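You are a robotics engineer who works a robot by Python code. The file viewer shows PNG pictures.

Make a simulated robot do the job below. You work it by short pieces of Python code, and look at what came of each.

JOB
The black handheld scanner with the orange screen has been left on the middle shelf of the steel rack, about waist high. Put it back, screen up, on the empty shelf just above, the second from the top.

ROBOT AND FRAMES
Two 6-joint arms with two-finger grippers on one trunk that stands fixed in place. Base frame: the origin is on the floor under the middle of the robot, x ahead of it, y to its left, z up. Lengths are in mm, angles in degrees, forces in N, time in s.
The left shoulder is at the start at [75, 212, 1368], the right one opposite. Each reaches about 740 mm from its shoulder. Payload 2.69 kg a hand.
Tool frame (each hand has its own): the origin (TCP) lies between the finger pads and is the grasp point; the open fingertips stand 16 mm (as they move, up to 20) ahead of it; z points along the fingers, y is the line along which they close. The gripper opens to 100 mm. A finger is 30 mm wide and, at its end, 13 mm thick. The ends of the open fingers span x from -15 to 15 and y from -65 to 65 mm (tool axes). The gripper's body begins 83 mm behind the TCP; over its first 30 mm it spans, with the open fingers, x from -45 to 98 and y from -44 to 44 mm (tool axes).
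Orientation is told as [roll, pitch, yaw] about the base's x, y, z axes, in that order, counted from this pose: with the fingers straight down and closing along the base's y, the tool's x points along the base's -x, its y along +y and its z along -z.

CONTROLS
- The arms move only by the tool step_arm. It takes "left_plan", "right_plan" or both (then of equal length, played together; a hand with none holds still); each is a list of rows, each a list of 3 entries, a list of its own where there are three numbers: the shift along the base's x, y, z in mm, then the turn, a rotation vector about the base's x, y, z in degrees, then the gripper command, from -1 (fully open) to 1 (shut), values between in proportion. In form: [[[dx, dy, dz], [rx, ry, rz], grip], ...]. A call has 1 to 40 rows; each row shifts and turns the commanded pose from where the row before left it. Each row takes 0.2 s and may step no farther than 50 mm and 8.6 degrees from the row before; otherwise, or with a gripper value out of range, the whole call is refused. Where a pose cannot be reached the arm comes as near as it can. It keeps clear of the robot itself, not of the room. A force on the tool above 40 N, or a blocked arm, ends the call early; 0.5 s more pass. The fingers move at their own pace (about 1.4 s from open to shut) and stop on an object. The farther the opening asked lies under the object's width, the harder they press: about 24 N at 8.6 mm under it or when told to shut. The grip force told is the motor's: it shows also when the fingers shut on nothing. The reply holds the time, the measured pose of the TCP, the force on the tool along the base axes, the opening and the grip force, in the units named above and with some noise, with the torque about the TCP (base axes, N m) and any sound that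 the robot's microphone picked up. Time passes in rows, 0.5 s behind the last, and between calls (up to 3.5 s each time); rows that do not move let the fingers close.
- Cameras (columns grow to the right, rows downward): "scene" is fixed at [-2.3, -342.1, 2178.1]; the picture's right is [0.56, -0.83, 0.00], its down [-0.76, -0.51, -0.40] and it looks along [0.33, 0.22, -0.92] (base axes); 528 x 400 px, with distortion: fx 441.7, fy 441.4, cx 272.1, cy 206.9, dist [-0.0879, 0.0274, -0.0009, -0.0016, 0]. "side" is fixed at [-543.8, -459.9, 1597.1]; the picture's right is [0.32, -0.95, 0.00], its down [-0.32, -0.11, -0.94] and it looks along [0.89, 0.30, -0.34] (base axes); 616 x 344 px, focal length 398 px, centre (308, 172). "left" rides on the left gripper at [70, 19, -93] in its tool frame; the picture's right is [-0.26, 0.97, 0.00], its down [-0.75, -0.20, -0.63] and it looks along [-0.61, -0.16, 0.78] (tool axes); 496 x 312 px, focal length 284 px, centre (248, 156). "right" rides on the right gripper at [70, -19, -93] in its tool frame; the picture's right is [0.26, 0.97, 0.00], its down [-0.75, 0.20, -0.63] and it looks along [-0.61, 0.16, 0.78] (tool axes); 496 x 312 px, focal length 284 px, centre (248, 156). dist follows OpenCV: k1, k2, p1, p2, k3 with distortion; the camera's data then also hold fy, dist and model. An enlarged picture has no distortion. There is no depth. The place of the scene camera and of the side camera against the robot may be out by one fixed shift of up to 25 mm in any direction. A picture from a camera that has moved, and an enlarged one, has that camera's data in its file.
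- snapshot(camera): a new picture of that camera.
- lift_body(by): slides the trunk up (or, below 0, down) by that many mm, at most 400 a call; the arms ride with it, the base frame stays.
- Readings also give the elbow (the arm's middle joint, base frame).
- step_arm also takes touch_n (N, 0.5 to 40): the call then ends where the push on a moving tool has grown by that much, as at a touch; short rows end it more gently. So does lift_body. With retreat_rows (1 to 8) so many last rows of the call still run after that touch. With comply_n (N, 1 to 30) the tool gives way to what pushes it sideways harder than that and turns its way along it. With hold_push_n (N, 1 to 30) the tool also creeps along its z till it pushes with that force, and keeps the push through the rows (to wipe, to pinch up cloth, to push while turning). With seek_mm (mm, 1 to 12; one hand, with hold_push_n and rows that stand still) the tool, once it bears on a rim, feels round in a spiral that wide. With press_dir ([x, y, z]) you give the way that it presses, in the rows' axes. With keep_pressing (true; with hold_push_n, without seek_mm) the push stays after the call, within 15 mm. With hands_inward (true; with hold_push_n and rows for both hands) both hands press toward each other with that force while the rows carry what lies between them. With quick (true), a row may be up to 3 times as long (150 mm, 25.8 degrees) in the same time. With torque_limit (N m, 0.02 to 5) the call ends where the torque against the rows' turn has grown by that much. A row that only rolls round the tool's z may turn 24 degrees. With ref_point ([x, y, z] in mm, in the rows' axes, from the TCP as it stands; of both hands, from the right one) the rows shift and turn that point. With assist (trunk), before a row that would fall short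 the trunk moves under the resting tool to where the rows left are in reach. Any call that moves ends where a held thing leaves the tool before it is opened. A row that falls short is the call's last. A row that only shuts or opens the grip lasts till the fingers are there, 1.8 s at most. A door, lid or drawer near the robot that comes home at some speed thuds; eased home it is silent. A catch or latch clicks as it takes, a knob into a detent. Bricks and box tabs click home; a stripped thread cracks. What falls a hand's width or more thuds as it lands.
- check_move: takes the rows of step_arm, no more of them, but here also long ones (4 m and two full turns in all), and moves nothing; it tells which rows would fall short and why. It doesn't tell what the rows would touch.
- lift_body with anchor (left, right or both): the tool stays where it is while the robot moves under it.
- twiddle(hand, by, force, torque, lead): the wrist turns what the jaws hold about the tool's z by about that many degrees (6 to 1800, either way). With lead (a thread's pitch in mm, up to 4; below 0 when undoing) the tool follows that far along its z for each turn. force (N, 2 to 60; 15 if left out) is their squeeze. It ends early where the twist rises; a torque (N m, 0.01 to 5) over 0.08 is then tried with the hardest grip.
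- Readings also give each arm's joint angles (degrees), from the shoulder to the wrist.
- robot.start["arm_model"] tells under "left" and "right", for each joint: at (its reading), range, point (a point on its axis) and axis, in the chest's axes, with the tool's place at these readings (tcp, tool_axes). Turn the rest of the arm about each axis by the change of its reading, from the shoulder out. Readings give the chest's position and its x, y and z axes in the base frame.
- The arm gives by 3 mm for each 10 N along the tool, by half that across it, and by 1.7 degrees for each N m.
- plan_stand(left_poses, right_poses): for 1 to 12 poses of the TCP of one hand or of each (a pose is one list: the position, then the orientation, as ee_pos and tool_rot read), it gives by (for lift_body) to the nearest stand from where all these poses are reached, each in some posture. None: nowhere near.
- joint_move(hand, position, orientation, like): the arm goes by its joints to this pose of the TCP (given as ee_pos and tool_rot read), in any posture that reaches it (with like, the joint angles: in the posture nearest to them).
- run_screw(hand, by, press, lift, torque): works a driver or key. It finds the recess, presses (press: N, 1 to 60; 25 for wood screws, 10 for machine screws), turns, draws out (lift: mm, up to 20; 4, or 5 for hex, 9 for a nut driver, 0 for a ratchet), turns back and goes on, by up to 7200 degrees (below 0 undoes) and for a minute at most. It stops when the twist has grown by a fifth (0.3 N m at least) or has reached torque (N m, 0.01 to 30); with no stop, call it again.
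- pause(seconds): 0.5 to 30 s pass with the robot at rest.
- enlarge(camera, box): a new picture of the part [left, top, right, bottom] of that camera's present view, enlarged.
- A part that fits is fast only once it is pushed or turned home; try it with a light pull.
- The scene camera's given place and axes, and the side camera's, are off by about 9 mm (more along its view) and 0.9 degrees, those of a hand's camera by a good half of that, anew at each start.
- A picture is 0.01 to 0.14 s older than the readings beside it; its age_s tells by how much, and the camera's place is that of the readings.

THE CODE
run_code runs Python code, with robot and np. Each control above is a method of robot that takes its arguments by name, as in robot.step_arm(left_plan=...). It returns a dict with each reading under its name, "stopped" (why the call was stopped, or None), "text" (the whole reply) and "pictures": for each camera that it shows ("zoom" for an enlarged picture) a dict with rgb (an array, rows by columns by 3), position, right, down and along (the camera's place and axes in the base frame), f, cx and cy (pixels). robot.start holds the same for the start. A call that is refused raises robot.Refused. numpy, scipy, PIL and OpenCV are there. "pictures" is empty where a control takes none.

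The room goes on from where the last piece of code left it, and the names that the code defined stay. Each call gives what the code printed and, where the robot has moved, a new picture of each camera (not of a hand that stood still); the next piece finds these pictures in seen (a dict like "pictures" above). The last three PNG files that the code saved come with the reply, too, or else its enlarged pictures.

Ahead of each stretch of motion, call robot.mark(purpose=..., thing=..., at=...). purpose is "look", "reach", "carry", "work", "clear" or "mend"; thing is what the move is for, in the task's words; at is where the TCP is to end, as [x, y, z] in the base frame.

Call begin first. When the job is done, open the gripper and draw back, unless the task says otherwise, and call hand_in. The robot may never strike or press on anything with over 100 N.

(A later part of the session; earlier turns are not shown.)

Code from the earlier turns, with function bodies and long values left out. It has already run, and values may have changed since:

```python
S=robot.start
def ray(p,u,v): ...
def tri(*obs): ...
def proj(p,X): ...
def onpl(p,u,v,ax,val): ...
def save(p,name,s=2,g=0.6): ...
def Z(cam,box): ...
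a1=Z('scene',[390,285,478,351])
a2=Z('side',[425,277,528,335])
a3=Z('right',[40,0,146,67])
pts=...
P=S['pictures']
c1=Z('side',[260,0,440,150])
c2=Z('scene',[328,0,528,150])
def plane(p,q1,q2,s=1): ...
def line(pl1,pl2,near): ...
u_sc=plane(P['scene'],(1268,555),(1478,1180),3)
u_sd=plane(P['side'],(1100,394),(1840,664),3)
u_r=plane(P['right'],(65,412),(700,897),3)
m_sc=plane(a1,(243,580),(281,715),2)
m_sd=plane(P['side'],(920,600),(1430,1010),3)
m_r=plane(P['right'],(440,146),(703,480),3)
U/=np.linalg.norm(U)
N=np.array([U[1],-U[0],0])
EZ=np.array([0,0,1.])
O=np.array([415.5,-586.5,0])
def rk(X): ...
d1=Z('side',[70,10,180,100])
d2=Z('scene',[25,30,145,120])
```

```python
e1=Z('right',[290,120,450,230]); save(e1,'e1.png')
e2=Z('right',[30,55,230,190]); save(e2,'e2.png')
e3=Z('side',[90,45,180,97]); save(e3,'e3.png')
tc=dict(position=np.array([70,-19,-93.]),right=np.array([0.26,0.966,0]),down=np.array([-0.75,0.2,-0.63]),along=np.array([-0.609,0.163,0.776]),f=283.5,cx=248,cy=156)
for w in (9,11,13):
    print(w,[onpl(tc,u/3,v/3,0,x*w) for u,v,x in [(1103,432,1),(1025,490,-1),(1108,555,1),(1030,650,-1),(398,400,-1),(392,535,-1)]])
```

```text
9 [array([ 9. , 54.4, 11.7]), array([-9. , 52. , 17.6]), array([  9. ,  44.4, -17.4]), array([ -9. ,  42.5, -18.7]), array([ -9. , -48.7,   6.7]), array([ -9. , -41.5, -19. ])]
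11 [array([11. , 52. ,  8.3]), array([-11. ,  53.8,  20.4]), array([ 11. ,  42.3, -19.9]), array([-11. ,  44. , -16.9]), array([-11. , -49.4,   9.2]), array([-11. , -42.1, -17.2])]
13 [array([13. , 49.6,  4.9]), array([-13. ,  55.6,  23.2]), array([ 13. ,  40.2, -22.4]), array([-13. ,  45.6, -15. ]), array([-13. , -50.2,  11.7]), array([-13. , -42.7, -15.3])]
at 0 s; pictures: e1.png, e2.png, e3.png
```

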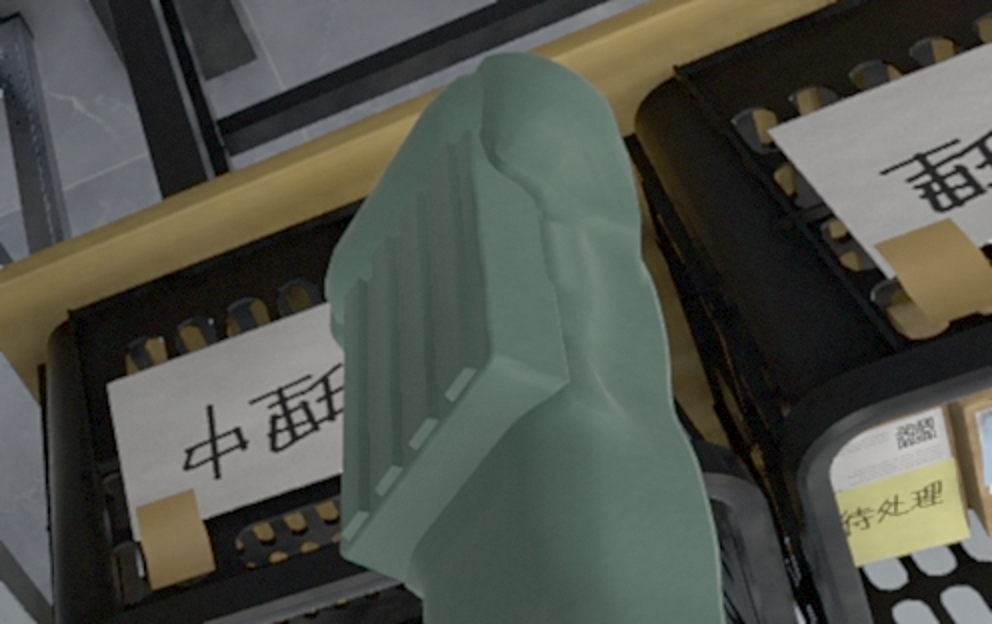

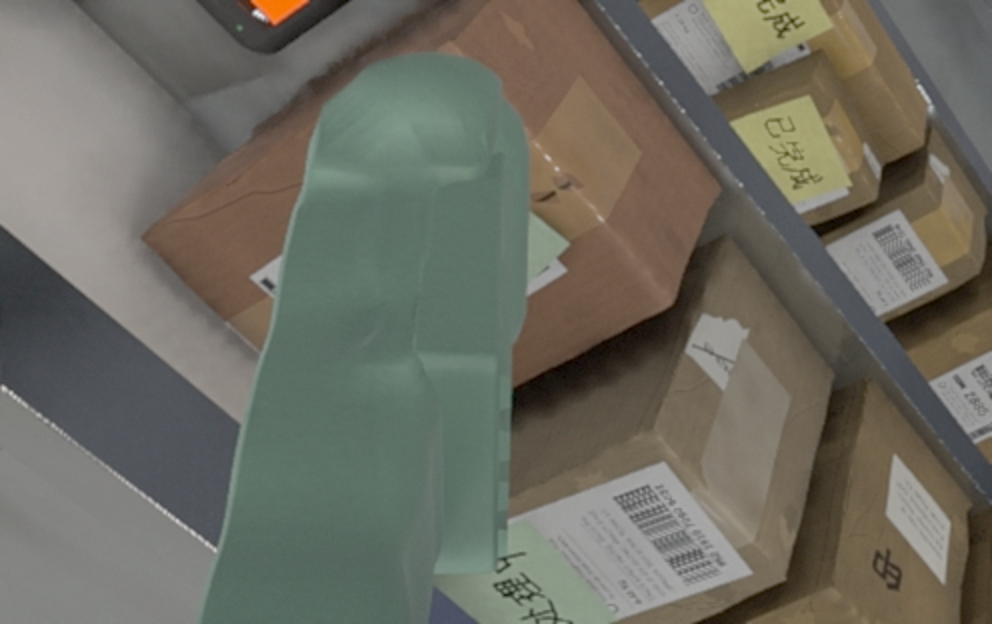

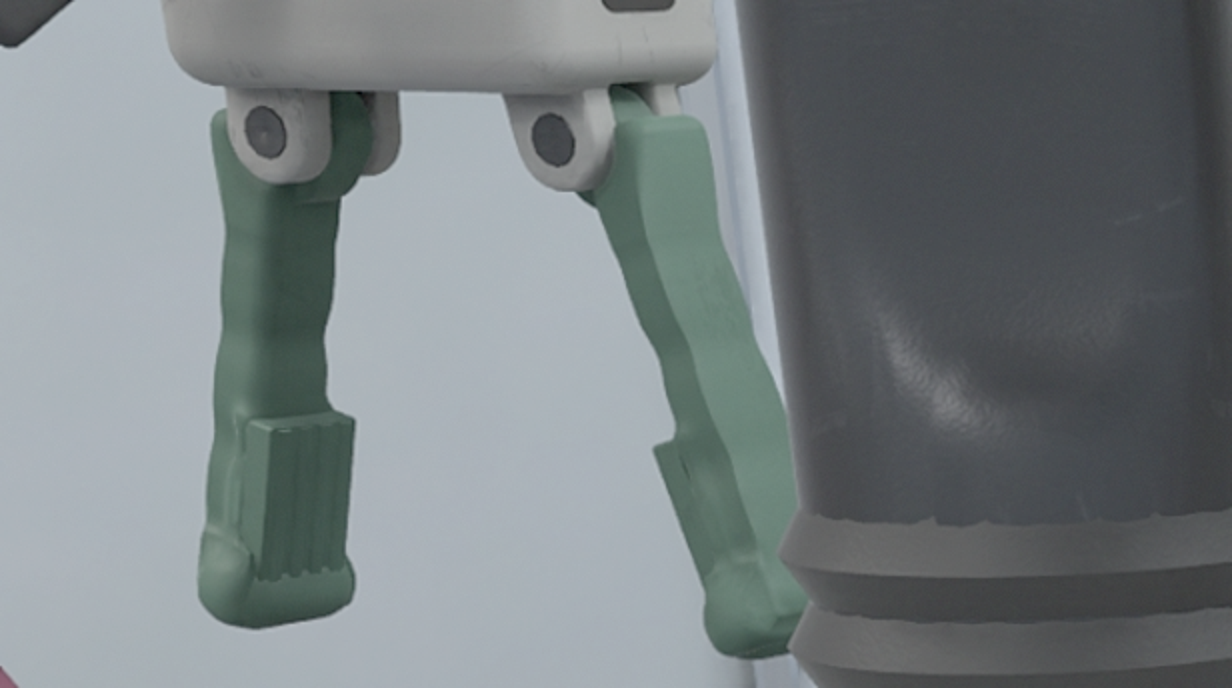

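```python
from scipy.spatial.transform import Rotation as Rot, Slerp
from scipy.optimize import least_squares
M=S['arm_model']['right']
def fk(q,cz=1368.8):
    Rm=np.eye(3);t=np.zeros(3);pts=[];axs=[]
    for i in range(7):
        p=np.array(M['point'][i]);a=np.array(M['axis'][i])
        pts.append(Rm@p+t);axs.append(Rm@a)
        if np.linalg.norm(a)>0:
            r=Rot.from_rotvec(a/np.linalg.norm(a)*np.radians(q[i]-M['at'][i])).as_matrix()
            t=Rm@(p-r@p)+t;Rm=Rm@r
    c=np.array([0.3,0.3,cz])
    return Rm@np.array(M['tcp'])+t+c,Rm@np.array(M['tool_axes']).T,np.array(pts)+c,np.array(axs)
idx=[0,1,3,4,5,6]
lo=np.array([M['range'][i][0] for i in idx]);hi=np.array([M['range'][i][1] for i in idx])
def ik(X,Rt,q0,cz=1368.8):
    def f(x):
        q=np.zeros(7);q[idx]=x;p,Rm,_,_=fk(q,cz)
        return np.r_[p-X,200*Rot.from_matrix(Rm@Rt.T).as_rotvec()]
    r=least_squares(f,np.clip(np.array(q0)[idx],lo+.01,hi-.01),bounds=(lo,hi))
    q=np.zeros(7);q[idx]=r.x;return q,np.linalg.norm(r.fun)
R0=np.diag([-1.,1,-1])
def Rtool(rpy): return Rot.from_euler('xyz',rpy,degrees=True).as_matrix()@R0
yaw=np.degrees(np.arctan2(N[1],N[0]));print(yaw)
def W(u,n,z): return O+u*U+n*N+z*EZ
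print('start',rk(S['right_ee_pos']),'shoulder',rk([79,-212,1368]),'elbow',rk(S['right_elbow']))
for tilt,cz in [(20,1368.8),(25,1368.8),(10,1368.8),(10,1150),(0,1000)]:
    print('tilt',tilt,cz);q=np.array(M['at'])
    for w in [(50,-260,1300),(20,-180,1130),(0,-70,980),(0,-5,907),(0,-190,960),(0,-190,1150),(0,-190,1340),(0,40,1340),(0,40,1312)]:
        q,e=ik(W(*w),Rtool([0,-tilt,yaw]),q,cz);_,_,pp,_=fk(q,cz)
        print(w,q.round(0),round(e,1),'el',rk(pp[3]),'wr',rk(pp[5]))
print('basket corners',tri((P['scene'],655/3,335/3),(P['left'],812/3,425/3)),tri((P['scene'],1012/3,285/3),(P['left'],595/3,695/3),(P['right'],872/3,720/3)))
print(onpl(P['scene'],320/3,400/3,2,1050))
```

```text
-45.72932696487252
start [  69.1 -332.  1455.1] shoulder [  20.5 -503.1 1368. ] elbow [-146.4 -387.9 1576. ]
tilt 20 1368.8
(50, -260, 1300) [ 27. 106.   0. 131. -80. 104. -90.] 22.2 el [-150.  -289.8 1463.6] wr [  81.4 -333.7 1492.3]
(20, -180, 1130) [ -29.  116.    0.  117. -104.   49.  -96.] 5.3 el [-144.9 -295.4 1477.6] wr [  26.6 -249.5 1320.1]
(0, -70, 980) [  -3.   62.    0.   76. -129.   65. -144.] 0.0 el [-150.7 -315.3 1232.3] wr [-1.0000e-01 -1.4010e+02  1.1726e+03]
(0, -5, 907) [  18.   50.    0.   32. -131.   49. -172.] 0.1 el [ -58.6 -282.2 1203.1] wr [   0.   -75.3 1099.7]
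(0, -190, 960) [ -21.   60.    0.  105. -140.   67. -122.] 0.0 el [-198.2 -369.2 1231.2] wr [-1.0000e-01 -2.6010e+02  1.1527e+03]
(0, -190, 1150) [ -26.  116.    0.  120. -105.   56.  -94.] 27.5 el [-143.8 -296.1 1480.8] wr [  35.4 -258.2 1329.8]
(0, -190, 1340) [  25.  109.    0.  104.  -84.  110. -118.] 50.4 el [-152.3 -297.7 1476. ] wr [  67.  -237.6 1543.2]
(0, 40, 1340) [  57.   81.    0.   45. -136.  106. -172.] 3.6 el [ -66.8 -228.7 1409.6] wr [ 8.0000e-01 -3.4200e+01  1.5311e+03]
(0, 40, 1312) [  51.   81.    0.   46. -132.  103. -171.] 0.0 el [ -73.1 -229.8 1395.9] wr [-1.0000e-01 -3.0100e+01  1.5046e+03]
tilt 25 1368.8
(50, -260, 1300) [ 29. 107.   0. 136. -83. 103. -86.] 20.4 el [-150.3 -291.8 1467.6] wr [  78.5 -352.  1484.4]
(20, -180, 1130) [ -32.  120.    0.  122. -115.   46.  -83.] 3.4 el [-129.3 -293.6 1493.6] wr [  24.  -266.9 1313.9]
(0, -70, 980) [  -5.   62.    0.   81. -134.   61. -138.] 0.0 el [-158.7 -322.7 1232. ] wr [-1.0000e-01 -1.5660e+02  1.1658e+03]
(0, -5, 907) [  13.   50.    0.   40. -134.   45. -166.] 0.0 el [ -73.8 -294.6 1195.1] wr [-1.0000e-01 -9.1600e+01  1.0928e+03]
(0, -190, 960) [ -22.   59.    0.  109. -147.   66. -117.] 0.0 el [-201.7 -378.2 1227.5] wr [-1.0000e-01 -2.7660e+02  1.1458e+03]
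(0, -190, 1150) [ -29.  121.    0.  126. -116.   52.  -79.] 25.1 el [-125.8 -294.8 1499.7] wr [  31.  -280.7 1321.5]
(0, -190, 1340) [  26.  110.    0.  110.  -87.  109. -112.] 54.1 el [-152.6 -299.5 1479.1] wr [  74.2 -259.  1535.4]
(0, 40, 1340) [  51.   83.    0.   51. -130.  102. -168.] 0.0 el [ -82.7 -234.3 1403.6] wr [-1.0000e-01 -4.6700e+01  1.5258e+03]
(0, 40, 1312) [  44.   84.    0.   54. -125.   98. -165.] 0.0 el [ -93.3 -237.9 1390.4] wr [-1.0000e-01 -4.6600e+01  1.4978e+03]
tilt 10 1368.8
(50, -260, 1300) [ 24. 105.   0. 122. -75. 104. -98.] 22.8 el [-150.4 -287.6 1457.2] wr [  82.5 -294.3 1503. ]
(20, -180, 1130) [ -27.  110.    0.  108.  -88.   54. -117.] 2.3 el [-160.2 -297.5 1456.9] wr [  22.7 -214.4 1331. ]
(0, -70, 980) [   4.   61.    0.   66. -123.   73. -153.] 0.0 el [-129.5 -299.3 1231.4] wr [-1.0000e-01 -1.0560e+02  1.1819e+03]
(0, -5, 907) [  23.   50.    0.   27. -133.   57. -172.] 17.3 el [ -42.2 -269.2 1214.3] wr [  10.   -59.6 1112.3]
(0, -190, 960) [ -16.   61.    0.   97. -127.   71. -131.] 0.0 el [-188.  -354.7 1231.8] wr [-1.0000e-01 -2.2560e+02  1.1619e+03]
(0, -190, 1150) [ -24.  110.    0.  109.  -88.   62. -116.] 24.6 el [-159.4 -297.2 1458. ] wr [  30.5 -213.7 1343.1]
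(0, -190, 1340) [  22.  108.    0.   94.  -78.  112. -126.] 40.1 el [-152.2 -295.2 1470.8] wr [  49.4 -199.1 1550.8]
(0, 40, 1340) [  62.   79.    0.   40. -141.  111. -172.] 24.5 el [ -52.8 -224.8 1415.8] wr [   4.8  -24.2 1533.4]
(0, 40, 1312) [  58.   78.    0.   40. -138.  108. -172.] 18.9 el [ -55.8 -224.4 1403.1] wr [   4.2  -17.9 1508. ]
tilt 10 1150
(50, -260, 1300) [  21.  144.    0.   81.  -45.  110. -137.] 0.0 el [-124.3 -407.4 1382.3] wr [  49.9 -295.6 1501.9]
(20, -180, 1130) [  23.  108.    0.   94.  -78.  110. -126.] 22.9 el [-152.  -295.2 1252.4] wr [  48.1 -200.6 1337.8]
(0, -70, 980) [   5.   93.    0.   78.  -94.   87. -144.] 0.0 el [-160.6 -279.4 1165.7] wr [-1.0000e-01 -1.0560e+02  1.1819e+03]
(0, -5, 907) [  22.   73.    0.   55. -118.   89. -161.] 0.0 el [-106.5 -252.4 1088.2] wr [-1.0000e-01 -4.0600e+01  1.1089e+03]
(0, -190, 960) [ -16.  110.    0.  108.  -86.   71. -117.] 34.0 el [-158.8 -296.6 1239.8] wr [  43.1 -208.  1152.4]
(0, -190, 1150) [  26.  110.    0.   91.  -77.  115. -129.] 32.9 el [-152.8 -300.7 1262.2] wr [  39.4 -203.5 1361.8]
(0, -190, 1340) [   8.  144.    0.   53.  -51.  115. -160.] 9.4 el [ -99.4 -384.9 1385. ] wr [   2.6 -231.2 1536.3]
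(0, 40, 1340) [ -35.  145.    0.   19.  -30.   91. -172.] 97.2 el [ -28.6 -302.7 1343.1] wr [  12.5 -109.5 1480.2]
(0, 40, 1312) [ -37.  144.    0.   21.  -29.   90. -172.] 86.2 el [ -30.  -298.  1337.3] wr [  12.9  -97.5 1463. ]
tilt 0 1000
(50, -260, 1300) [  17.  147.    0.   57.  -34.  115. -147.] 97.6 el [-111.7 -413.5 1241.9] wr [ -10.2 -296.3 1425.2]
(20, -180, 1130) [  -1.  140.    0.   56.  -45.  114. -157.] 0.0 el [ -93.6 -356.3 1220.1] wr [  19.9 -180.  1335. ]
(0, -70, 980) [ -33.  134.    0.   51.  -36.   89. -170.] 0.0 el [ -79.2 -295.7 1167.2] wr [-1.000e-01 -7.000e+01  1.185e+03]
(0, -5, 907) [ -54.  138.    0.   49.  -22.   72. -172.] 29.8 el [ -48.6 -271.4 1141.6] wr [  10.9  -39.6 1110.7]
(0, -190, 960) [  16.  108.    0.   87.  -73.  112. -132.] 29.2 el [-153.1 -293.3 1095.7] wr [  33.3 -165.9 1169.2]
(0, -190, 1150) [   6.  139.    0.   58.  -49.  115. -156.] 18.4 el [-106.6 -364.7 1219.3] wr [   8.1 -198.7 1346.8]
(0, -190, 1340) [   9.  147.    0.   36.  -44.  115. -166.] 124.0 el [ -94.  -396.9 1243.5] wr [ -46.3 -268.9 1439.7]
(0, 40, 1340) [ -24.  147.    0.   13.  -32.   95. -172.] 192.2 el [ -34.1 -327.  1216.8] wr [ -10.6 -170.5 1397.4]
(0, 40, 1312) [ -27.  147.    0.   13.  -32.   96. -172.] 177.4 el [ -30.7 -322.  1212.8] wr [  -3.4 -159.7 1387.8]
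basket corners (array([ 583.8,  258.8, 1031.7]), [4.0, 4.0]) (array([ 836.9,  -13.3, 1046.7]), [8.9, 3.8, 7.9])
[ 325.8  488.  1050. ]
at 0 s; pictures: none, as the robot has not moved
```

```python
def smin(q):
    p,Rm,pp,ax=fk(q);J=np.array([np.r_[np.cross(ax[i],p-pp[i]),200*ax[i]] for i in idx]).T
    return np.sign(np.linalg.det(J))*np.linalg.svd(J)[1][-1]
print('start',smin(np.array(M['at'])))
for tilt in (10,20,30):
  for dz in (80,0,-50,-120,-200):
    q=np.array(M['at']);out=[]
    for n in (-300,-240,-190,-130,-70,0,45):
        q,e=ik(W(0,n,1368.8+dz),Rtool([0,-tilt,yaw]),q)
        if n in(-190,-70,0,45): out.append(f"{q[idx].round(0).astype(int)} e{e:.0f} s{smin(q):.0f}")
    print(tilt,dz,' | '.join(out))
```

```text
start -68.2789771854495
10 80 [  28  122   81  -69  115 -138] e8 s-32 | [ -21  138   42  -41   97 -171] e0 s-38 | [ -36  141   33  -32   89 -172] e37 s-29 | [ -45  142   27  -26   84 -172] e62 s-22
10 0 [  26  110   91  -77  115 -129] e33 s-4 | [  37   97   68 -100  115 -152] e10 s29 | [  59   84   45 -132  115 -172] e21 s41 | [  67   79   39 -145  113 -172] e34 s39
10 -50 [  17  108   96  -79  108 -125] e44 s-0 | [  27   96   71  -97  108 -149] e0 s30 | [  54   81   46 -131  115 -170] e0 s43 | [  59   78   39 -139  108 -172] e23 s40
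10 -120 [   1  109  103  -81   91 -121] e46 s0 | [   9   97   76  -90   92 -146] e0 s26 | [  38   81   52 -120  105 -164] e0 s48 | [  49   76   38 -134  101 -172] e13 s41
10 -200 [ -19  110  108  -86   68 -117] e31 s-0 | [   4   89   79  -98   85 -144] e0 s43 | [  27   76   54 -118   94 -162] e0 s55 | [  40   71   37 -130   92 -172] e8 s43
20 80 [  36  119   89  -76  115 -132] e16 s-24 | [  -3  132   59  -59   89 -160] e0 s-43 | [ -30  139   38  -38   82 -172] e15 s-33 | [ -40  141   32  -31   76 -172] e40 s-27
20 0 [  31  110  100  -83  115 -121] e44 s-0 | [  18  110   75  -86   96 -147] e1 s0 | [  54   86   55 -127  113 -166] e0 s44 | [  62   81   44 -140  108 -172] e13 s43
20 -50 [  20  109  107  -85  105 -115] e54 s0 | [   8  110   79  -84   87 -144] e10 s0 | [  39   88   61 -116  104 -159] e0 s44 | [  54   80   44 -134  103 -172] e2 s43
20 -120 [   2  111  115  -91   88 -106] e54 s-0 | [  -7  110   84  -83   72 -139] e11 s-0 | [  24   87   66 -110   92 -154] e0 s46 | [  40   79   48 -126   94 -167] e0 s49
20 -200 [ -21  115  120 -102   62  -96] e35 s0 | [ -11  100   89  -94   65 -134] e0 s24 | [  15   81   68 -112   82 -152] e0 s57 | [  29   74   50 -123   84 -165] e0 s55
30 80 [  42  118   97  -83  115 -127] e25 s-17 | [  49  101   76 -109  115 -150] e0 s25 | [  66   88   58 -135  115 -168] e4 s44 | [  72   83   49 -145  109 -172] e16 s45
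30 0 [  34  110  111  -88  113 -112] e52 s-0 | [  19  111   81  -91   92 -140] e19 s-0 | [  37   95   68 -113   99 -155] e0 s36 | [  53   85   53 -131  101 -168] e0 s46
30 -50 [  21  111  119  -92  103 -103] e59 s0 | [   8  111   86  -91   83 -135] e27 s0 | [  21   98   72 -104   86 -149] e0 s29 | [  39   86   58 -122   93 -162] e0 s47
30 -120 [   0  116  129 -102   83  -89] e54 s0 | [  -7  112   92  -93   67 -127] e25 s0 | [   8   96   77 -103   75 -144] e0 s33 | [  26   84   63 -117   82 -157] e0 s52
30 -200 [ -28  127  133 -123   56  -66] e29 s0 | [ -26  113   97  -99   46 -117] e5 s-0 | [   4   86   79 -113   69 -141] e0 s54 | [  18   78   64 -120   73 -154] e0 s64
at 0 s; pictures: none, as the robot has not moved
```

```python
qlow=np.array([20,70,0,70,-115,90,-150.])
def marg(q): return np.minimum(q[idx]-lo,hi-q[idx]).min()
for tilt in (15,20,25,30):
  for u in (-40,0,50,100,150,200):
    out=[]
    for n,z in ((-180,1335),(-70,1335),(0,1335),(35,1312)):
        q,e=ik(W(u,n,z),Rtool([0,-tilt,yaw]),qlow)
        out.append(f"{q[idx].round(0).astype(int)} e{e:.0f} s{smin(q):.0f}")
    print(tilt,u,' | '.join(out))
```

```text
15 -40 [  20  110   89  -83  113 -133] e68 s0 | [  10  110   66  -82   96 -156] e14 s-0 | [  45   89   49 -120  109 -171] e0 s37 | [  46   85   44 -126  103 -172] e13 s39
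15 0 [  21  109   97  -82  109 -125] e44 s-0 | [  20  104   74  -90  100 -147] e0 s14 | [  51   84   52 -127  113 -167] e0 s45 | [  55   80   43 -135  107 -172] e6 s43
15 50 [  22  108  103  -80  102 -118] e12 s0 | [  40   88   78 -108  115 -142] e3 s45 | [  56   77   55 -133  115 -162] e4 s52 | [  63   73   41 -143  109 -171] e0 s44
15 100 [  37   91  106  -90  115 -111] e12 s30 | [  44   81   81 -112  115 -137] e21 s55 | [  61   70   54 -139  115 -159] e12 s57 | [  68   66   40 -150  109 -168] e0 s44
15 150 [  41   83  107  -95  115 -108] e38 s42 | [  49   73   81 -118  115 -135] e36 s65 | [  70   62   47 -150  115 -160] e12 s53 | [  75   59   34 -157  107 -166] e0 s38
15 200 [  45   74  106 -101  115 -107] e61 s55 | [  55   64   78 -127  115 -136] e48 s74 | [  77   54   42 -159  115 -158] e3 s48 | [  83   53   23 -164  102 -164] e2 s22
20 -40 [  21  110   95  -86  112 -127] e75 s0 | [  10  110   69  -84   94 -153] e25 s-0 | [  34   94   56 -110  101 -165] e0 s33 | [  43   87   46 -122   99 -172] e3 s39
20 0 [  23  110  102  -85  107 -120] e49 s0 | [  11  110   77  -84   90 -145] e8 s0 | [  43   88   59 -119  107 -161] e0 s44 | [  50   81   48 -130  103 -169] e0 s45
20 50 [  23  109  107  -83  101 -114] e16 s0 | [  37   90   82 -107  111 -139] e0 s41 | [  52   79   61 -129  112 -158] e0 s54 | [  56   75   50 -137  106 -165] e0 s52
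20 100 [  38   91  110  -93  115 -109] e9 s30 | [  44   81   85 -115  115 -136] e12 s55 | [  58   71   62 -138  115 -156] e3 s61 | [  62   68   49 -145  108 -163] e0 s55
20 150 [  42   83  110  -98  115 -107] e35 s41 | [  49   73   85 -121  115 -134] e29 s65 | [  64   63   58 -146  115 -155] e8 s64 | [  68   61   46 -153  108 -161] e0 s53
20 200 [  45   74  109 -104  115 -107] e58 s53 | [  54   64   82 -129  115 -135] e42 s75 | [  72   55   52 -156  115 -155] e4 s61 | [  75   54   38 -161  105 -160] e0 s43
25 -40 [  22  111  102  -89  111 -121] e80 s0 | [  10  111   72  -87   91 -150] e35 s0 | [  21  101   62  -98   90 -160] e0 s21 | [  35   90   52 -115   93 -168] e0 s39
25 0 [  24  110  107  -88  106 -115] e53 s-0 | [  12  111   81  -87   88 -141] e17 s0 | [  35   92   65 -113  100 -156] e0 s40 | [  42   85   56 -123   98 -164] e0 s47
25 50 [  24  110  111  -87  100 -110] e19 s-0 | [  31   95   87 -104  103 -135] e0 s32 | [  46   82   68 -125  108 -153] e0 s54 | [  50   77   58 -133  103 -160] e0 s56
25 100 [  39   91  114  -96  115 -107] e6 s29 | [  44   81   89 -118  115 -134] e5 s55 | [  55   73   68 -136  113 -152] e0 s64 | [  57   69   58 -142  106 -158] e0 s62
25 150 [  42   84  114 -101  115 -106] e33 s40 | [  48   73   89 -124  115 -132] e23 s65 | [  61   64   66 -145  115 -151] e2 s70 | [  63   62   55 -150  107 -157] e0 s63
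25 200 [  45   75  113 -107  115 -106] e57 s52 | [  53   64   86 -132  115 -134] e36 s75 | [  68   56   61 -155  115 -152] e2 s70 | [  70   54   49 -159  106 -157] e0 s58
30 -40 [  23  111  109  -92  109 -113] e84 s-0 | [  11  111   76  -90   89 -146] e45 s-0 | [   4  110   65  -85   75 -156] e6 s-0 | [  24   95   59 -107   84 -162] e0 s33
30 0 [  24  111  113  -91  105 -109] e57 s0 | [  12  111   84  -91   86 -137] e25 s0 | [  26   97   71 -106   90 -151] e0 s31 | [  34   88   62 -118   91 -158] e0 s46
30 50 [  25  111  116  -90   99 -106] e22 s-0 | [  22  102   92 -100   92 -130] e0 s19 | [  41   85   74 -122  102 -149] e0 s52 | [  44   79   65 -129   98 -155] e0 s58
30 100 [  39   92  118  -99  115 -104] e4 s28 | [  43   81   93 -120  114 -131] e0 s54 | [  51   74   74 -134  110 -148] e0 s65 | [  52   71   65 -139  103 -154] e0 s66
30 150 [  42   84  118 -104  115 -104] e31 s38 | [  47   73   93 -127  115 -131] e17 s65 | [  58   65   73 -145  113 -148] e0 s73 | [  59   63   62 -149  105 -154] e0 s70
30 200 [  45   75  116 -110  115 -106] e56 s50 | [  52   64   91 -135  115 -132] e32 s75 | [  64   56   69 -155  115 -149] e0 s77 | [  65   55   58 -158  105 -153] e0 s68
at 0 s; pictures: none, as the robot has not moved
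```

```python
tilt=22
for w in [(0,-150,1080),(0,-110,1040),(0,-85,1000)]:
    qg,e=ik(W(*w),Rtool([0,-tilt,yaw]),qlow);print(w,qg.round(0),e,smin(qg))
    for s in np.linspace(0,1,11):
        q=np.array(M['at'])*(1-s)+qg*s;p,Rm,pp,_=fk(q)
        print('  ',rk(p),Rot.from_matrix(Rm@R0.T).as_euler('xyz',degrees=True).round(0),'wr',rk(pp[5]),'el',rk(pp[3]))
X0=np.array(S['right_ee_pos']);Rs=Rtool(S['right_tool_rot'])
rv=Rot.from_matrix(Rtool([0,-tilt,yaw])@Rs.T).as_rotvec(degrees=True)
n=14
r=robot.check_move(right_plan=[[list((W(0,-110,1040)-X0)/n),list(rv/n),-1]]*n);print(r['text'])
```

```text
(0, -150, 1080) [ -23.   93.    0.  110. -116.   59. -110.] 2.69179767143319e-13 39.55724726561101
   [  69.2 -332.3 1456.5] [ 0. -0.  0.] wr [  68.7 -332.5 1661.5] el [-147.7 -391.6 1577.1]
   [  74.4 -294.1 1424. ] [-2. -1. -6.] wr [  76.4 -302.1 1628.8] el [-144.3 -368.4 1565.3]
   [  76.3 -259.2 1388.5] [ -4.  -3. -12.] wr [  80.6 -275.4 1592.8] el [-142.6 -347.6 1550.3]
   [  75.2 -228.4 1350.7] [ -5.  -5. -17.] wr [  81.5 -252.8 1554.1] el [-142.7 -329.7 1532.5]
   [  71.3 -201.9 1311.3] [ -6.  -8. -22.] wr [  78.9 -234.6 1513.5] el [-144.7 -315.  1512.5]
   [  64.6 -180.3 1271. ] [ -6. -10. -26.] wr [  72.9 -221.1 1471.7] el [-148.7 -304.  1490.9]
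   [  55.5 -163.7 1230.5] [ -6. -13. -30.] wr [  63.7 -212.5 1429.4] el [-154.6 -296.9 1468.2]
   [  44.2 -152.3 1190.5] [ -5. -15. -34.] wr [  51.5 -208.8 1387.5] el [-162.3 -293.8 1445.1]
   [  31.  -146.3 1151.7] [ -4. -18. -38.] wr [  36.5 -210.  1346.5] el [-171.6 -294.9 1422.3]
   [  16.1 -145.5 1114.7] [ -2. -20. -42.] wr [  19.2 -216.  1307.1] el [-182.3 -300.2 1400.3]
   [  -0. -150. 1080.] [ -0. -22. -46.] wr [-1.0000e-01 -2.2670e+02  1.2701e+03] el [-194.1 -309.6 1379.8]
(0, -110, 1040) [ -13.   76.    0.   97. -123.   66. -126.] 3.3763902520527444e-13 67.54110163597275
   [  69.2 -332.3 1456.5] [ 0. -0.  0.] wr [  68.7 -332.5 1661.5] el [-147.7 -391.6 1577.1]
   [  74.5 -289.2 1426.9] [-1. -2. -5.] wr [  70.6 -297.1 1631.7] el [-147.3 -363.5 1559.3]
   [  77.6 -249.  1393. ] [-1. -5. -9.] wr [  70.7 -264.7 1597.3] el [-147.8 -338.9 1537.5]
   [  78.3 -212.5 1355.4] [ -1.  -7. -14.] wr [  69.  -236.2 1558.8] el [-149.3 -318.4 1512.2]
   [  76.2 -180.5 1314.5] [ -1.  -9. -19.] wr [  65.2 -212.1 1516.7] el [-152.  -302.4 1484.1]
   [  71.  -153.4 1271. ] [ -1. -12. -24.] wr [  59.3 -193.1 1471.7] el [-155.9 -291.3 1453.8]
   [  62.6 -131.9 1225.5] [ -1. -14. -28.] wr [  51.3 -179.6 1424.5] el [-160.9 -285.5 1422.1]
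   [  51.1 -116.5 1178.8] [ -1. -16. -33.] wr [  41.1 -172.  1375.9] el [-166.9 -285.1 1389.8]
   [  36.6 -107.5 1131.8] [ -0. -18. -38.] wr [  29.  -170.5 1326.7] el [-173.7 -290.2 1357.8]
   [  19.4 -105.3 1085.2] [ -0. -20. -42.] wr [  15.2 -175.5 1277.8] el [-181.  -300.6 1326.7]
   [  -0. -110. 1040.] [ -0. -22. -46.] wr [-1.0000e-01 -1.8680e+02  1.2301e+03] el [-188.4 -316.2 1297.3]
(0, -85, 1000) [  -7.   66.    0.   86. -128.   65. -136.] 4.588253586157106e-13 74.58830260763709
   [  69.2 -332.3 1456.5] [ 0. -0.  0.] wr [  68.7 -332.5 1661.5] el [-147.7 -391.6 1577.1]
   [  76.  -283.9 1429.3] [ 0. -4. -4.] wr [  66.7 -293.1 1633.9] el [-148.8 -360.6 1555.8]
   [  80.9 -238.  1397. ] [ 1. -7. -9.] wr [  63.9 -256.1 1600.5] el [-150.  -333.7 1529.9]
   [  83.  -195.7 1359.7] [  1. -10. -13.] wr [  60.2 -222.7 1561.6] el [-151.5 -311.6 1500.1]
   [  81.9 -157.9 1317.4] [  2. -12. -19.] wr [  55.4 -193.8 1517.5] el [-153.4 -294.7 1467. ]
   [  77.  -125.8 1270.7] [  2. -15. -24.] wr [  49.3 -170.4 1468.8] el [-155.7 -283.6 1431.6]
   [  68.2 -100.4 1220.2] [  3. -17. -29.] wr [  41.8 -153.4 1416.5] el [-158.4 -278.6 1394.6]
   [  55.5  -82.9 1166.7] [  3. -18. -34.] wr [  32.9 -143.5 1361.3] el [-161.2 -279.8 1357.2]
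   [  39.5  -74.2 1111.4] [  2. -20. -38.] wr [  22.8 -141.3 1304.3] el [-164.1 -287.1 1320.1]
   [  20.7  -74.7 1055.4] [  1. -21. -42.] wr [  11.7 -147.4 1246.9] el [-166.6 -300.5 1284.3]
   [   0.  -85. 1000.] [  0. -22. -46.] wr [-1.0000e-01 -1.6180e+02  1.1901e+03] el [-168.6 -319.4 1250.6]
right hand would fall short: row 3, 4, 5, 6, 7, 8, 9, 10, 11, 12, 13, 14 (row 3: joint 5 at its end (1 is at the shoulder); short by 31.0 mm and 3.0 degrees; another posture of the arm reaches the last pose; with assist the robot looks for a place from which the rows are in reach)
at 0 s; pictures: scene, side
```

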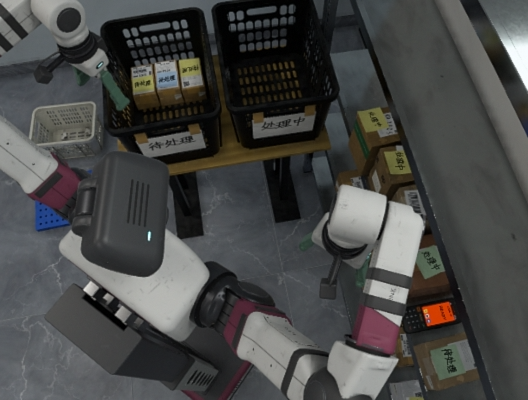

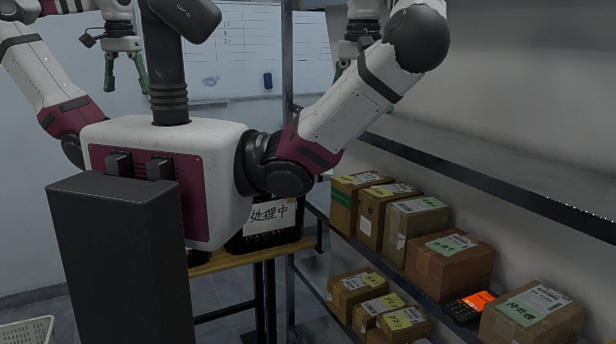

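```python
X1=W(0,-122,1045)
qg,e=ik(X1,Rtool([0,-tilt,yaw]),qlow)
robot.mark(purpose='reach',thing='black handheld scanner',at=[float(x) for x in X1])
r=robot.joint_move(hand='right',position=[float(x) for x in X1],orientation=[0,-tilt,float(yaw)],like=[float(x) for x in qg])
print(r['text']);print(rk(r['right_ee_pos']))
```

```text
t: 2.3
left_ee_pos: [271.2, 286.9, 1456.0]
left_tool_rot: [-0.1, 0.0, 0.0]
left_wrist_force: [-0.3, 0.0, 0.2]
left_wrist_torque: [0.02, -0.02, 0.01]
left_grip_width: 100.2
left_grip_force: 0.1
left_joint angles: [16.1, 146.6, 0.0, 99.8, -31.6, 97.1, -169.8]
left_elbow: [49.9, 368.0, 1607.5]
right_ee_pos: [330.2, -500.3, 1044.5]
right_tool_rot: [0.0, -22.0, -45.8]
right_wrist_force: [0.5, -0.1, -0.4]
right_wrist_torque: [0.0, 0.02, 0.0]
right_grip_width: 100.2
right_grip_force: 0.0
right_joint angles: [-15.1, 78.7, 0.0, 100.5, -122.1, 64.9, -122.1]
right_elbow: [56.9, -494.4, 1311.1]
trunk travel left (down, up): [-925.0, 15.0]
chest position: [0.4, 0.4, 1368.8]
chest axes: [[1.0, -0.0002, -0.0001], [0.0002, 1.0, 0.0002], [0.0001, -0.0002, 1.0]]
[-9.0000e-01 -1.2130e+02  1.0445e+03]
at 2 s; pictures: scene, right, side
```

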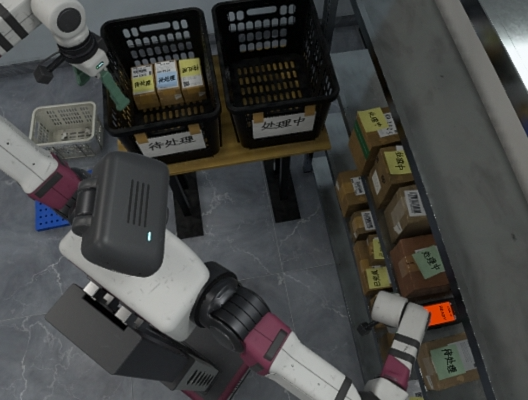

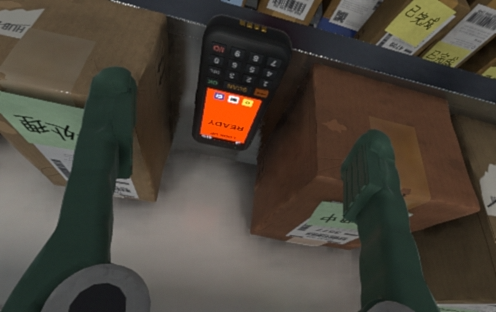

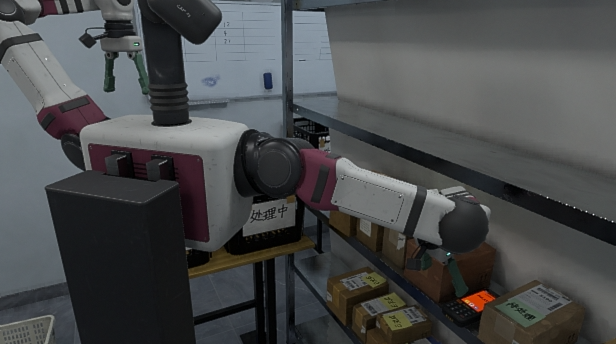

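```python
h1=seen['right'];r1=r
f1=Z('right',[130,5,360,155]); save(f1,'f1.png',3)
f2=Z('right',[185,5,305,80]); save(f2,'f2.png',2)
f3=Z('side',[400,235,540,335]); save(f3,'f3.png',2)
```

```text
at 2 s; pictures: f1.png, f2.png, f3.png
```

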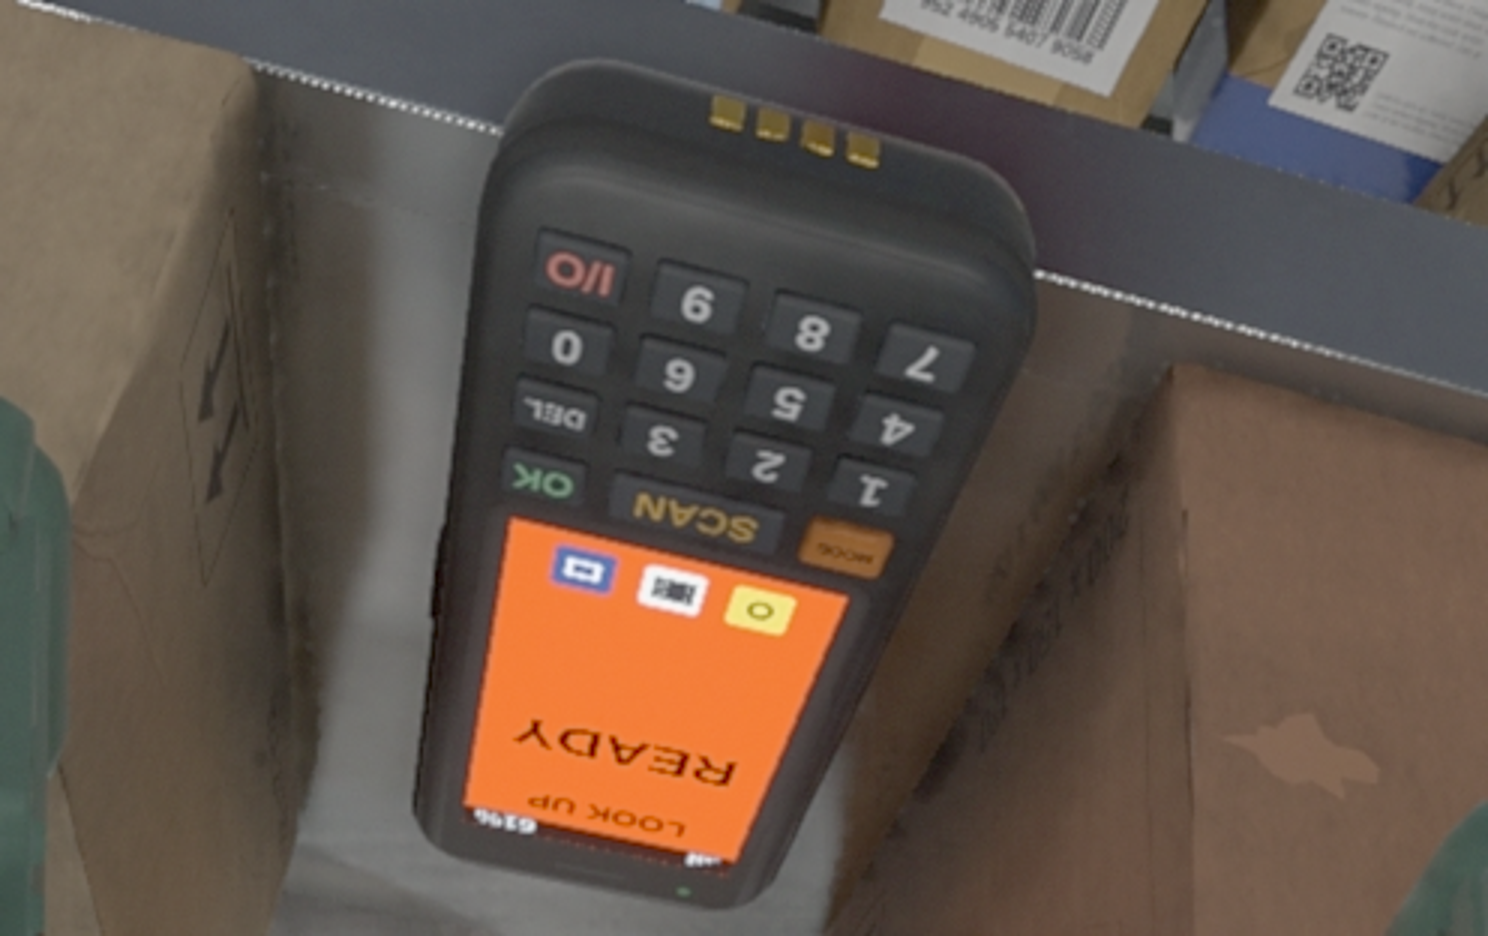

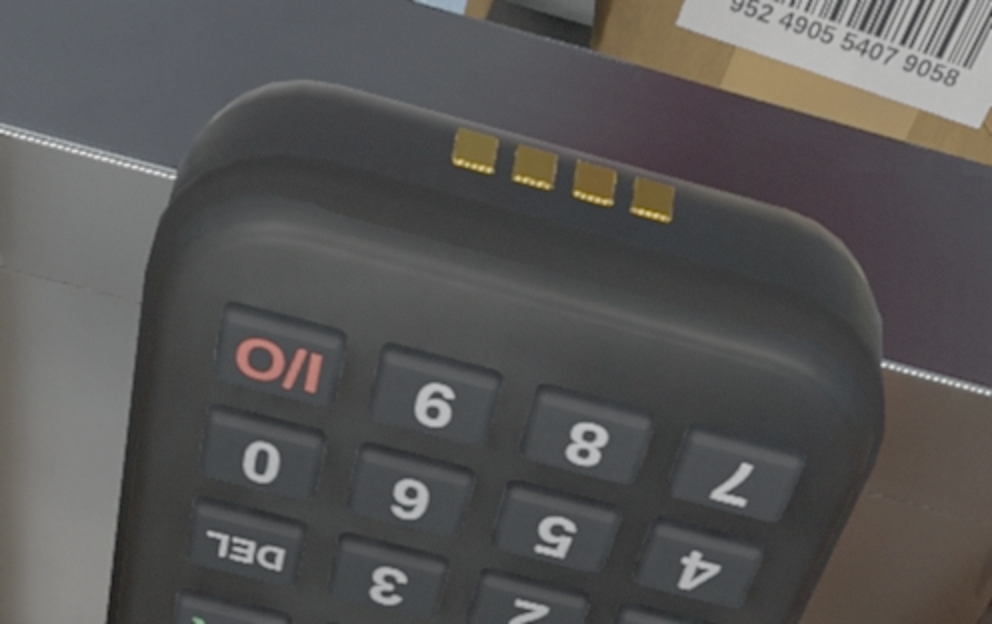

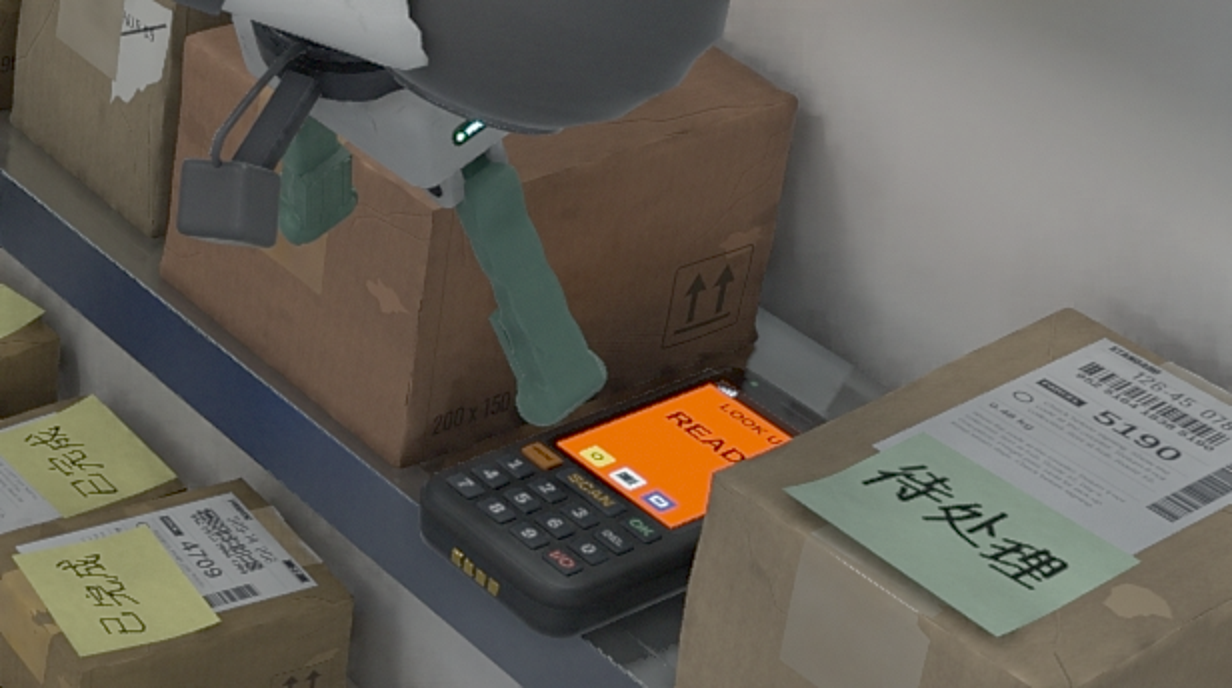

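```python
fp={'BL':(850,598),'BR':(510,517),'TL':(739,863),'TR':(464,805),'led':(684,891),'IO':(580,273),'8':(812,333),'1':(872,490)}
obs=[]  # name, camkey, pic, u, v
for k,v in pts.items():
    for ck,p,q in zip(('scene','side','right'),(a1,a2,a3),v):
        if q: obs.append((k,ck,p,q[0]/2,q[1]/2))
    obs.append((k,'right',f1,fp[k][0]/3,fp[k][1]/3))
obs+=[('pinL','side',a2,263/2,464/2),('pinL','right',a3,820/2,139/2),('pinL','right',f1,863/3,151/3),
('pinR','side',a2,327/2,516/2),('pinR','right',a3,757/2,61/2),('pinR','right',f1,727/3,112/3),
('boxLb','side',a2,165/2,306/2),('boxLb','right',a3,922/2,408/2),('boxLb','right',f1,1173/3,365/3)]
def adj(p,d):
    B=np.array([p['right'],p['down'],p['along']]).T
    B2=B@Rot.from_rotvec(d[3:],degrees=True).as_matrix()
    q=dict(p);q['position']=p['position']+B@d[:3];q['right'],q['down'],q['along']=B2.T;return q
def BA(obs,extra=None):
    names=sorted({o[0] for o in obs});cams=['scene','side','right']
    X0=np.array([tri(*[(o[2],o[3],o[4]) for o in obs if o[0]==k])[0] for k in names])
    def un(x): return dict(zip(cams,x[:18].reshape(3,6))),dict(zip(names,x[18:].reshape(-1,3)))
    def f(x):
        D,X=un(x);res=[]
        for k,ck,p,u,v in obs: res+=list((proj(adj(p,D[ck]),X[k])-[u,v])/1.2)
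        for c in cams:
            res+=list(D[c][:3]/(3 if c=='right' else 12))+list(D[c][3:]/(0.35 if c=='right' else 0.6))
        zs=np.array([X[k][2] for k in('BL','BR','TL','TR')]);res+=list((zs-zs.mean())/0.5)
        if extra: res+=extra(D,X)
        return np.array(res)
    s=least_squares(f,np.r_[np.zeros(18),X0.ravel()]);C=np.linalg.inv(s.jac.T@s.jac)
    D,X=un(s.x);sd=np.sqrt(np.diag(C))[18:].reshape(-1,3)
    print('cost',s.cost,{c:D[c].round(1) for c in cams})
    for k,e in zip(names,sd): print(k,rk(X[k]),e.round(1))
    return D,X
np.set_printoptions(suppress=True)
D,X=BA(obs)
g1=adj(f1,D['right']);g3=adj(a3,D['right']);s1=adj(a1,D['scene']);s2=adj(a2,D['side'])
pl=plane(g1,(250,63),(1300,342),3)
for p2 in (plane(g3,(868,296),(988,445),2),plane(s1,(243,580),(281,715),2)):
    L=line(pl,p2,W(0,-50,885));print('edge',rk(L[0]),L[1])
zt=X['BL'][2]
for q in [(478,230),(447,500),(415,790),(1020,370),(900,620),(790,850)]:
    print(q,rk(onpl(g1,q[0]/3,q[1]/3,2,zt-8)))
```

```text
cost 5.697779828420262 {'scene': array([-3.5, -0.7, -5.2, -0.2, -0.3, -0.3]), 'side': array([-3.1,  3.2,  8.1,  0.2, -0. , -0.1]), 'right': array([-1.7,  0.2, -0.5, -0. , -0.2, -0.1])}
1 [ 22.7 -33.8 920. ] [2.3 2.8 3.2]
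8 [  6.8 -58.8 919.6] [2.2 2.7 3.2]
BL [ 26.5  -8.1 918.1] [2.3 2.8 3.1]
BR [-27.9  -7.6 918.2] [2.2 2.8 3.1]
IO [-24.6 -58.5 919.5] [2.1 2.7 3.2]
TL [ 27.4  76.  918.1] [2.5 3.  3.1]
TR [-27.1  76.3 918.2] [2.4 3.  3.1]
boxLb [ 63.9 -49.6 895.3] [2.4 2.7 3.4]
led [ 20.   91.5 918.4] [2.6 3.  3.2]
pinL [  8.  -74.5 901.8] [2.2 2.7 3.3]
pinR [-10.4 -74.2 901.8] [2.1 2.7 3.3]
edge [ -0.2 -52.3 887.9] [0.685 0.727 0.039]
edge [  0.2 -53.3 889.1] [-0.731 -0.681  0.045]
(478, 230) [-39.1 -52.9 910.1]
(447, 500) [-38.7   0.8 910.1]
(415, 790) [-37.8  87.7 910.1]
(1020, 370) [ 37.9 -53.7 910.1]
(900, 620) [ 38.4   3.5 910.1]
(790, 850) [ 39.1  80.1 910.1]
at 2 s; pictures: none, as the robot has not moved
```

```python
def onN(p,u,v,n):
    o,d=ray(p,u,v);t=(n-(o-O)@N)/(d@N);return rk(o+t*d)
H=adj(h1,D['right'])
print('L',onN(g1,1173/3,365/3,-50),onN(g1,1185/3,520/3,-50),onN(g1,1190/3,830/3,-50),onN(H,318,175,-50),'far',onN(H,251,232,100))
print('R',onN(g1,248/3,60/3,-53),onN(g1,150/3,320/3,-53),onN(g1,72/3,490/3,-53),'far',onN(H,156,200,110))
def rows_from(poses,X,Rm,grips):
    rows=[]
    for (Xn,Rn),g in zip(poses,grips):
        rows.append([[float(a) for a in Xn-X],[float(a) for a in Rot.from_matrix(Rn@Rm.T).as_rotvec(degrees=True)],float(g)]);X,Rm=Xn,Rn
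    return rows
RG=Rtool([0,-tilt,yaw])
way=[(-0.5,-108,1036),(-1,-84,1020),(-1,-60,1001),(-1,-40,981),(-1,-27,964),(-1,-20,953),(-0.5,-10,932),(-0.5,-2,916)]
q=np.array(r1['right_joint angles'])
for w in way:
    q,e=ik(W(*w),RG,q);print(w,q.round(0),round(e,1),round(smin(q)))
rows=rows_from([(W(*w),RG) for w in way],X1,RG,[-0.76]*8)
print(robot.check_move(right_plan=rows)['text'])
```

```text
L [ 63.2 -50.  896.2] [ 64.4 -50.  926.7] [ 64.  -50.  979.1] [  64.5  -50.  1011.5] far [  52.9  100.  1020.4]
R [-74.6 -53.  889.4] [-74.2 -53.  940.8] [-75.5 -53.  969.4] far [-61.4 110.  998.7]
(-0.5, -108, 1036) [ -12.   75.    0.   96. -123.   66. -127.] 0.0 69
(-1, -84, 1020) [  -8.   70.    0.   88. -125.   66. -134.] 0.0 74
(-1, -60, 1001) [  -3.   65.    0.   78. -128.   65. -142.] 0.0 74
(-1, -40, 981) [   2.   61.    0.   69. -129.   62. -149.] 0.0 71
(-1, -27, 964) [   5.   58.    0.   61. -131.   60. -154.] 0.0 67
(-1, -20, 953) [   8.   56.    0.   56. -131.   58. -157.] 0.0 64
(-0.5, -10, 932) [  12.   53.    0.   46. -132.   53. -163.] 0.0 55
(-0.5, -2, 916) [  16.   51.    0.   37. -131.   49. -169.] 0.0 46
every row is in reach
at 2 s; pictures: scene, side
```

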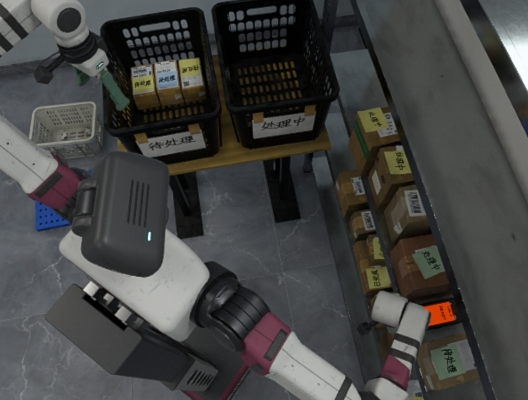

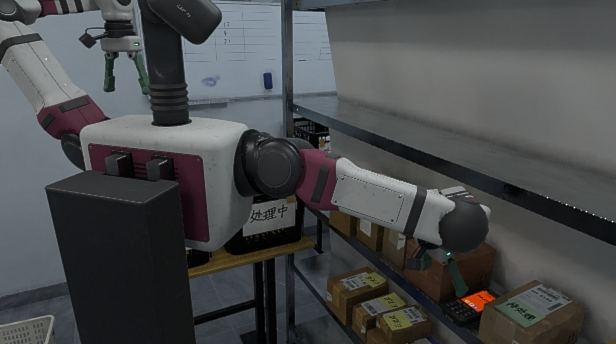

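```python
robot.mark(purpose='reach',thing='black handheld scanner',at=[float(x) for x in W(*way[-1])])
r=robot.step_arm(right_plan=rows[:6]);r2=r
def show(r):
    print(r['stopped'],'t',r['t'],rk(r['right_ee_pos']),r['right_tool_rot'],'F',r['right_wrist_force'],'T',r['right_wrist_torque'],'w',r['right_grip_width'],r['right_grip_force'],r['right_joint angles'],r['chest position'])
    print([l for l in r['text'].split('\n') if not l.startswith(('left_','right_','chest','trunk','t:'))])
show(r)
h2=robot.snapshot(camera='right')['pictures']['right'];save(h2,'h2.png',3)
f4=Z('side',[415,250,535,335]); save(f4,'f4.png',2)
```

```text
None t 4.0 [ -2.  -20.6 950.9] [-0.1, -21.9, -45.8] F [-0.3, -1.2, -0.3] T [0.01, -0.02, 0.02] w 87.9 0.0 [7.5, 56.2, 0.0, 56.4, -131.1, 58.0, -156.9] [0.4, 0.4, 1368.8]
["right joints allow a turn about the tool's z of: [330.0, -10.0]"]
at 4 s; pictures: scene, right, side, h2.png, f4.png
```

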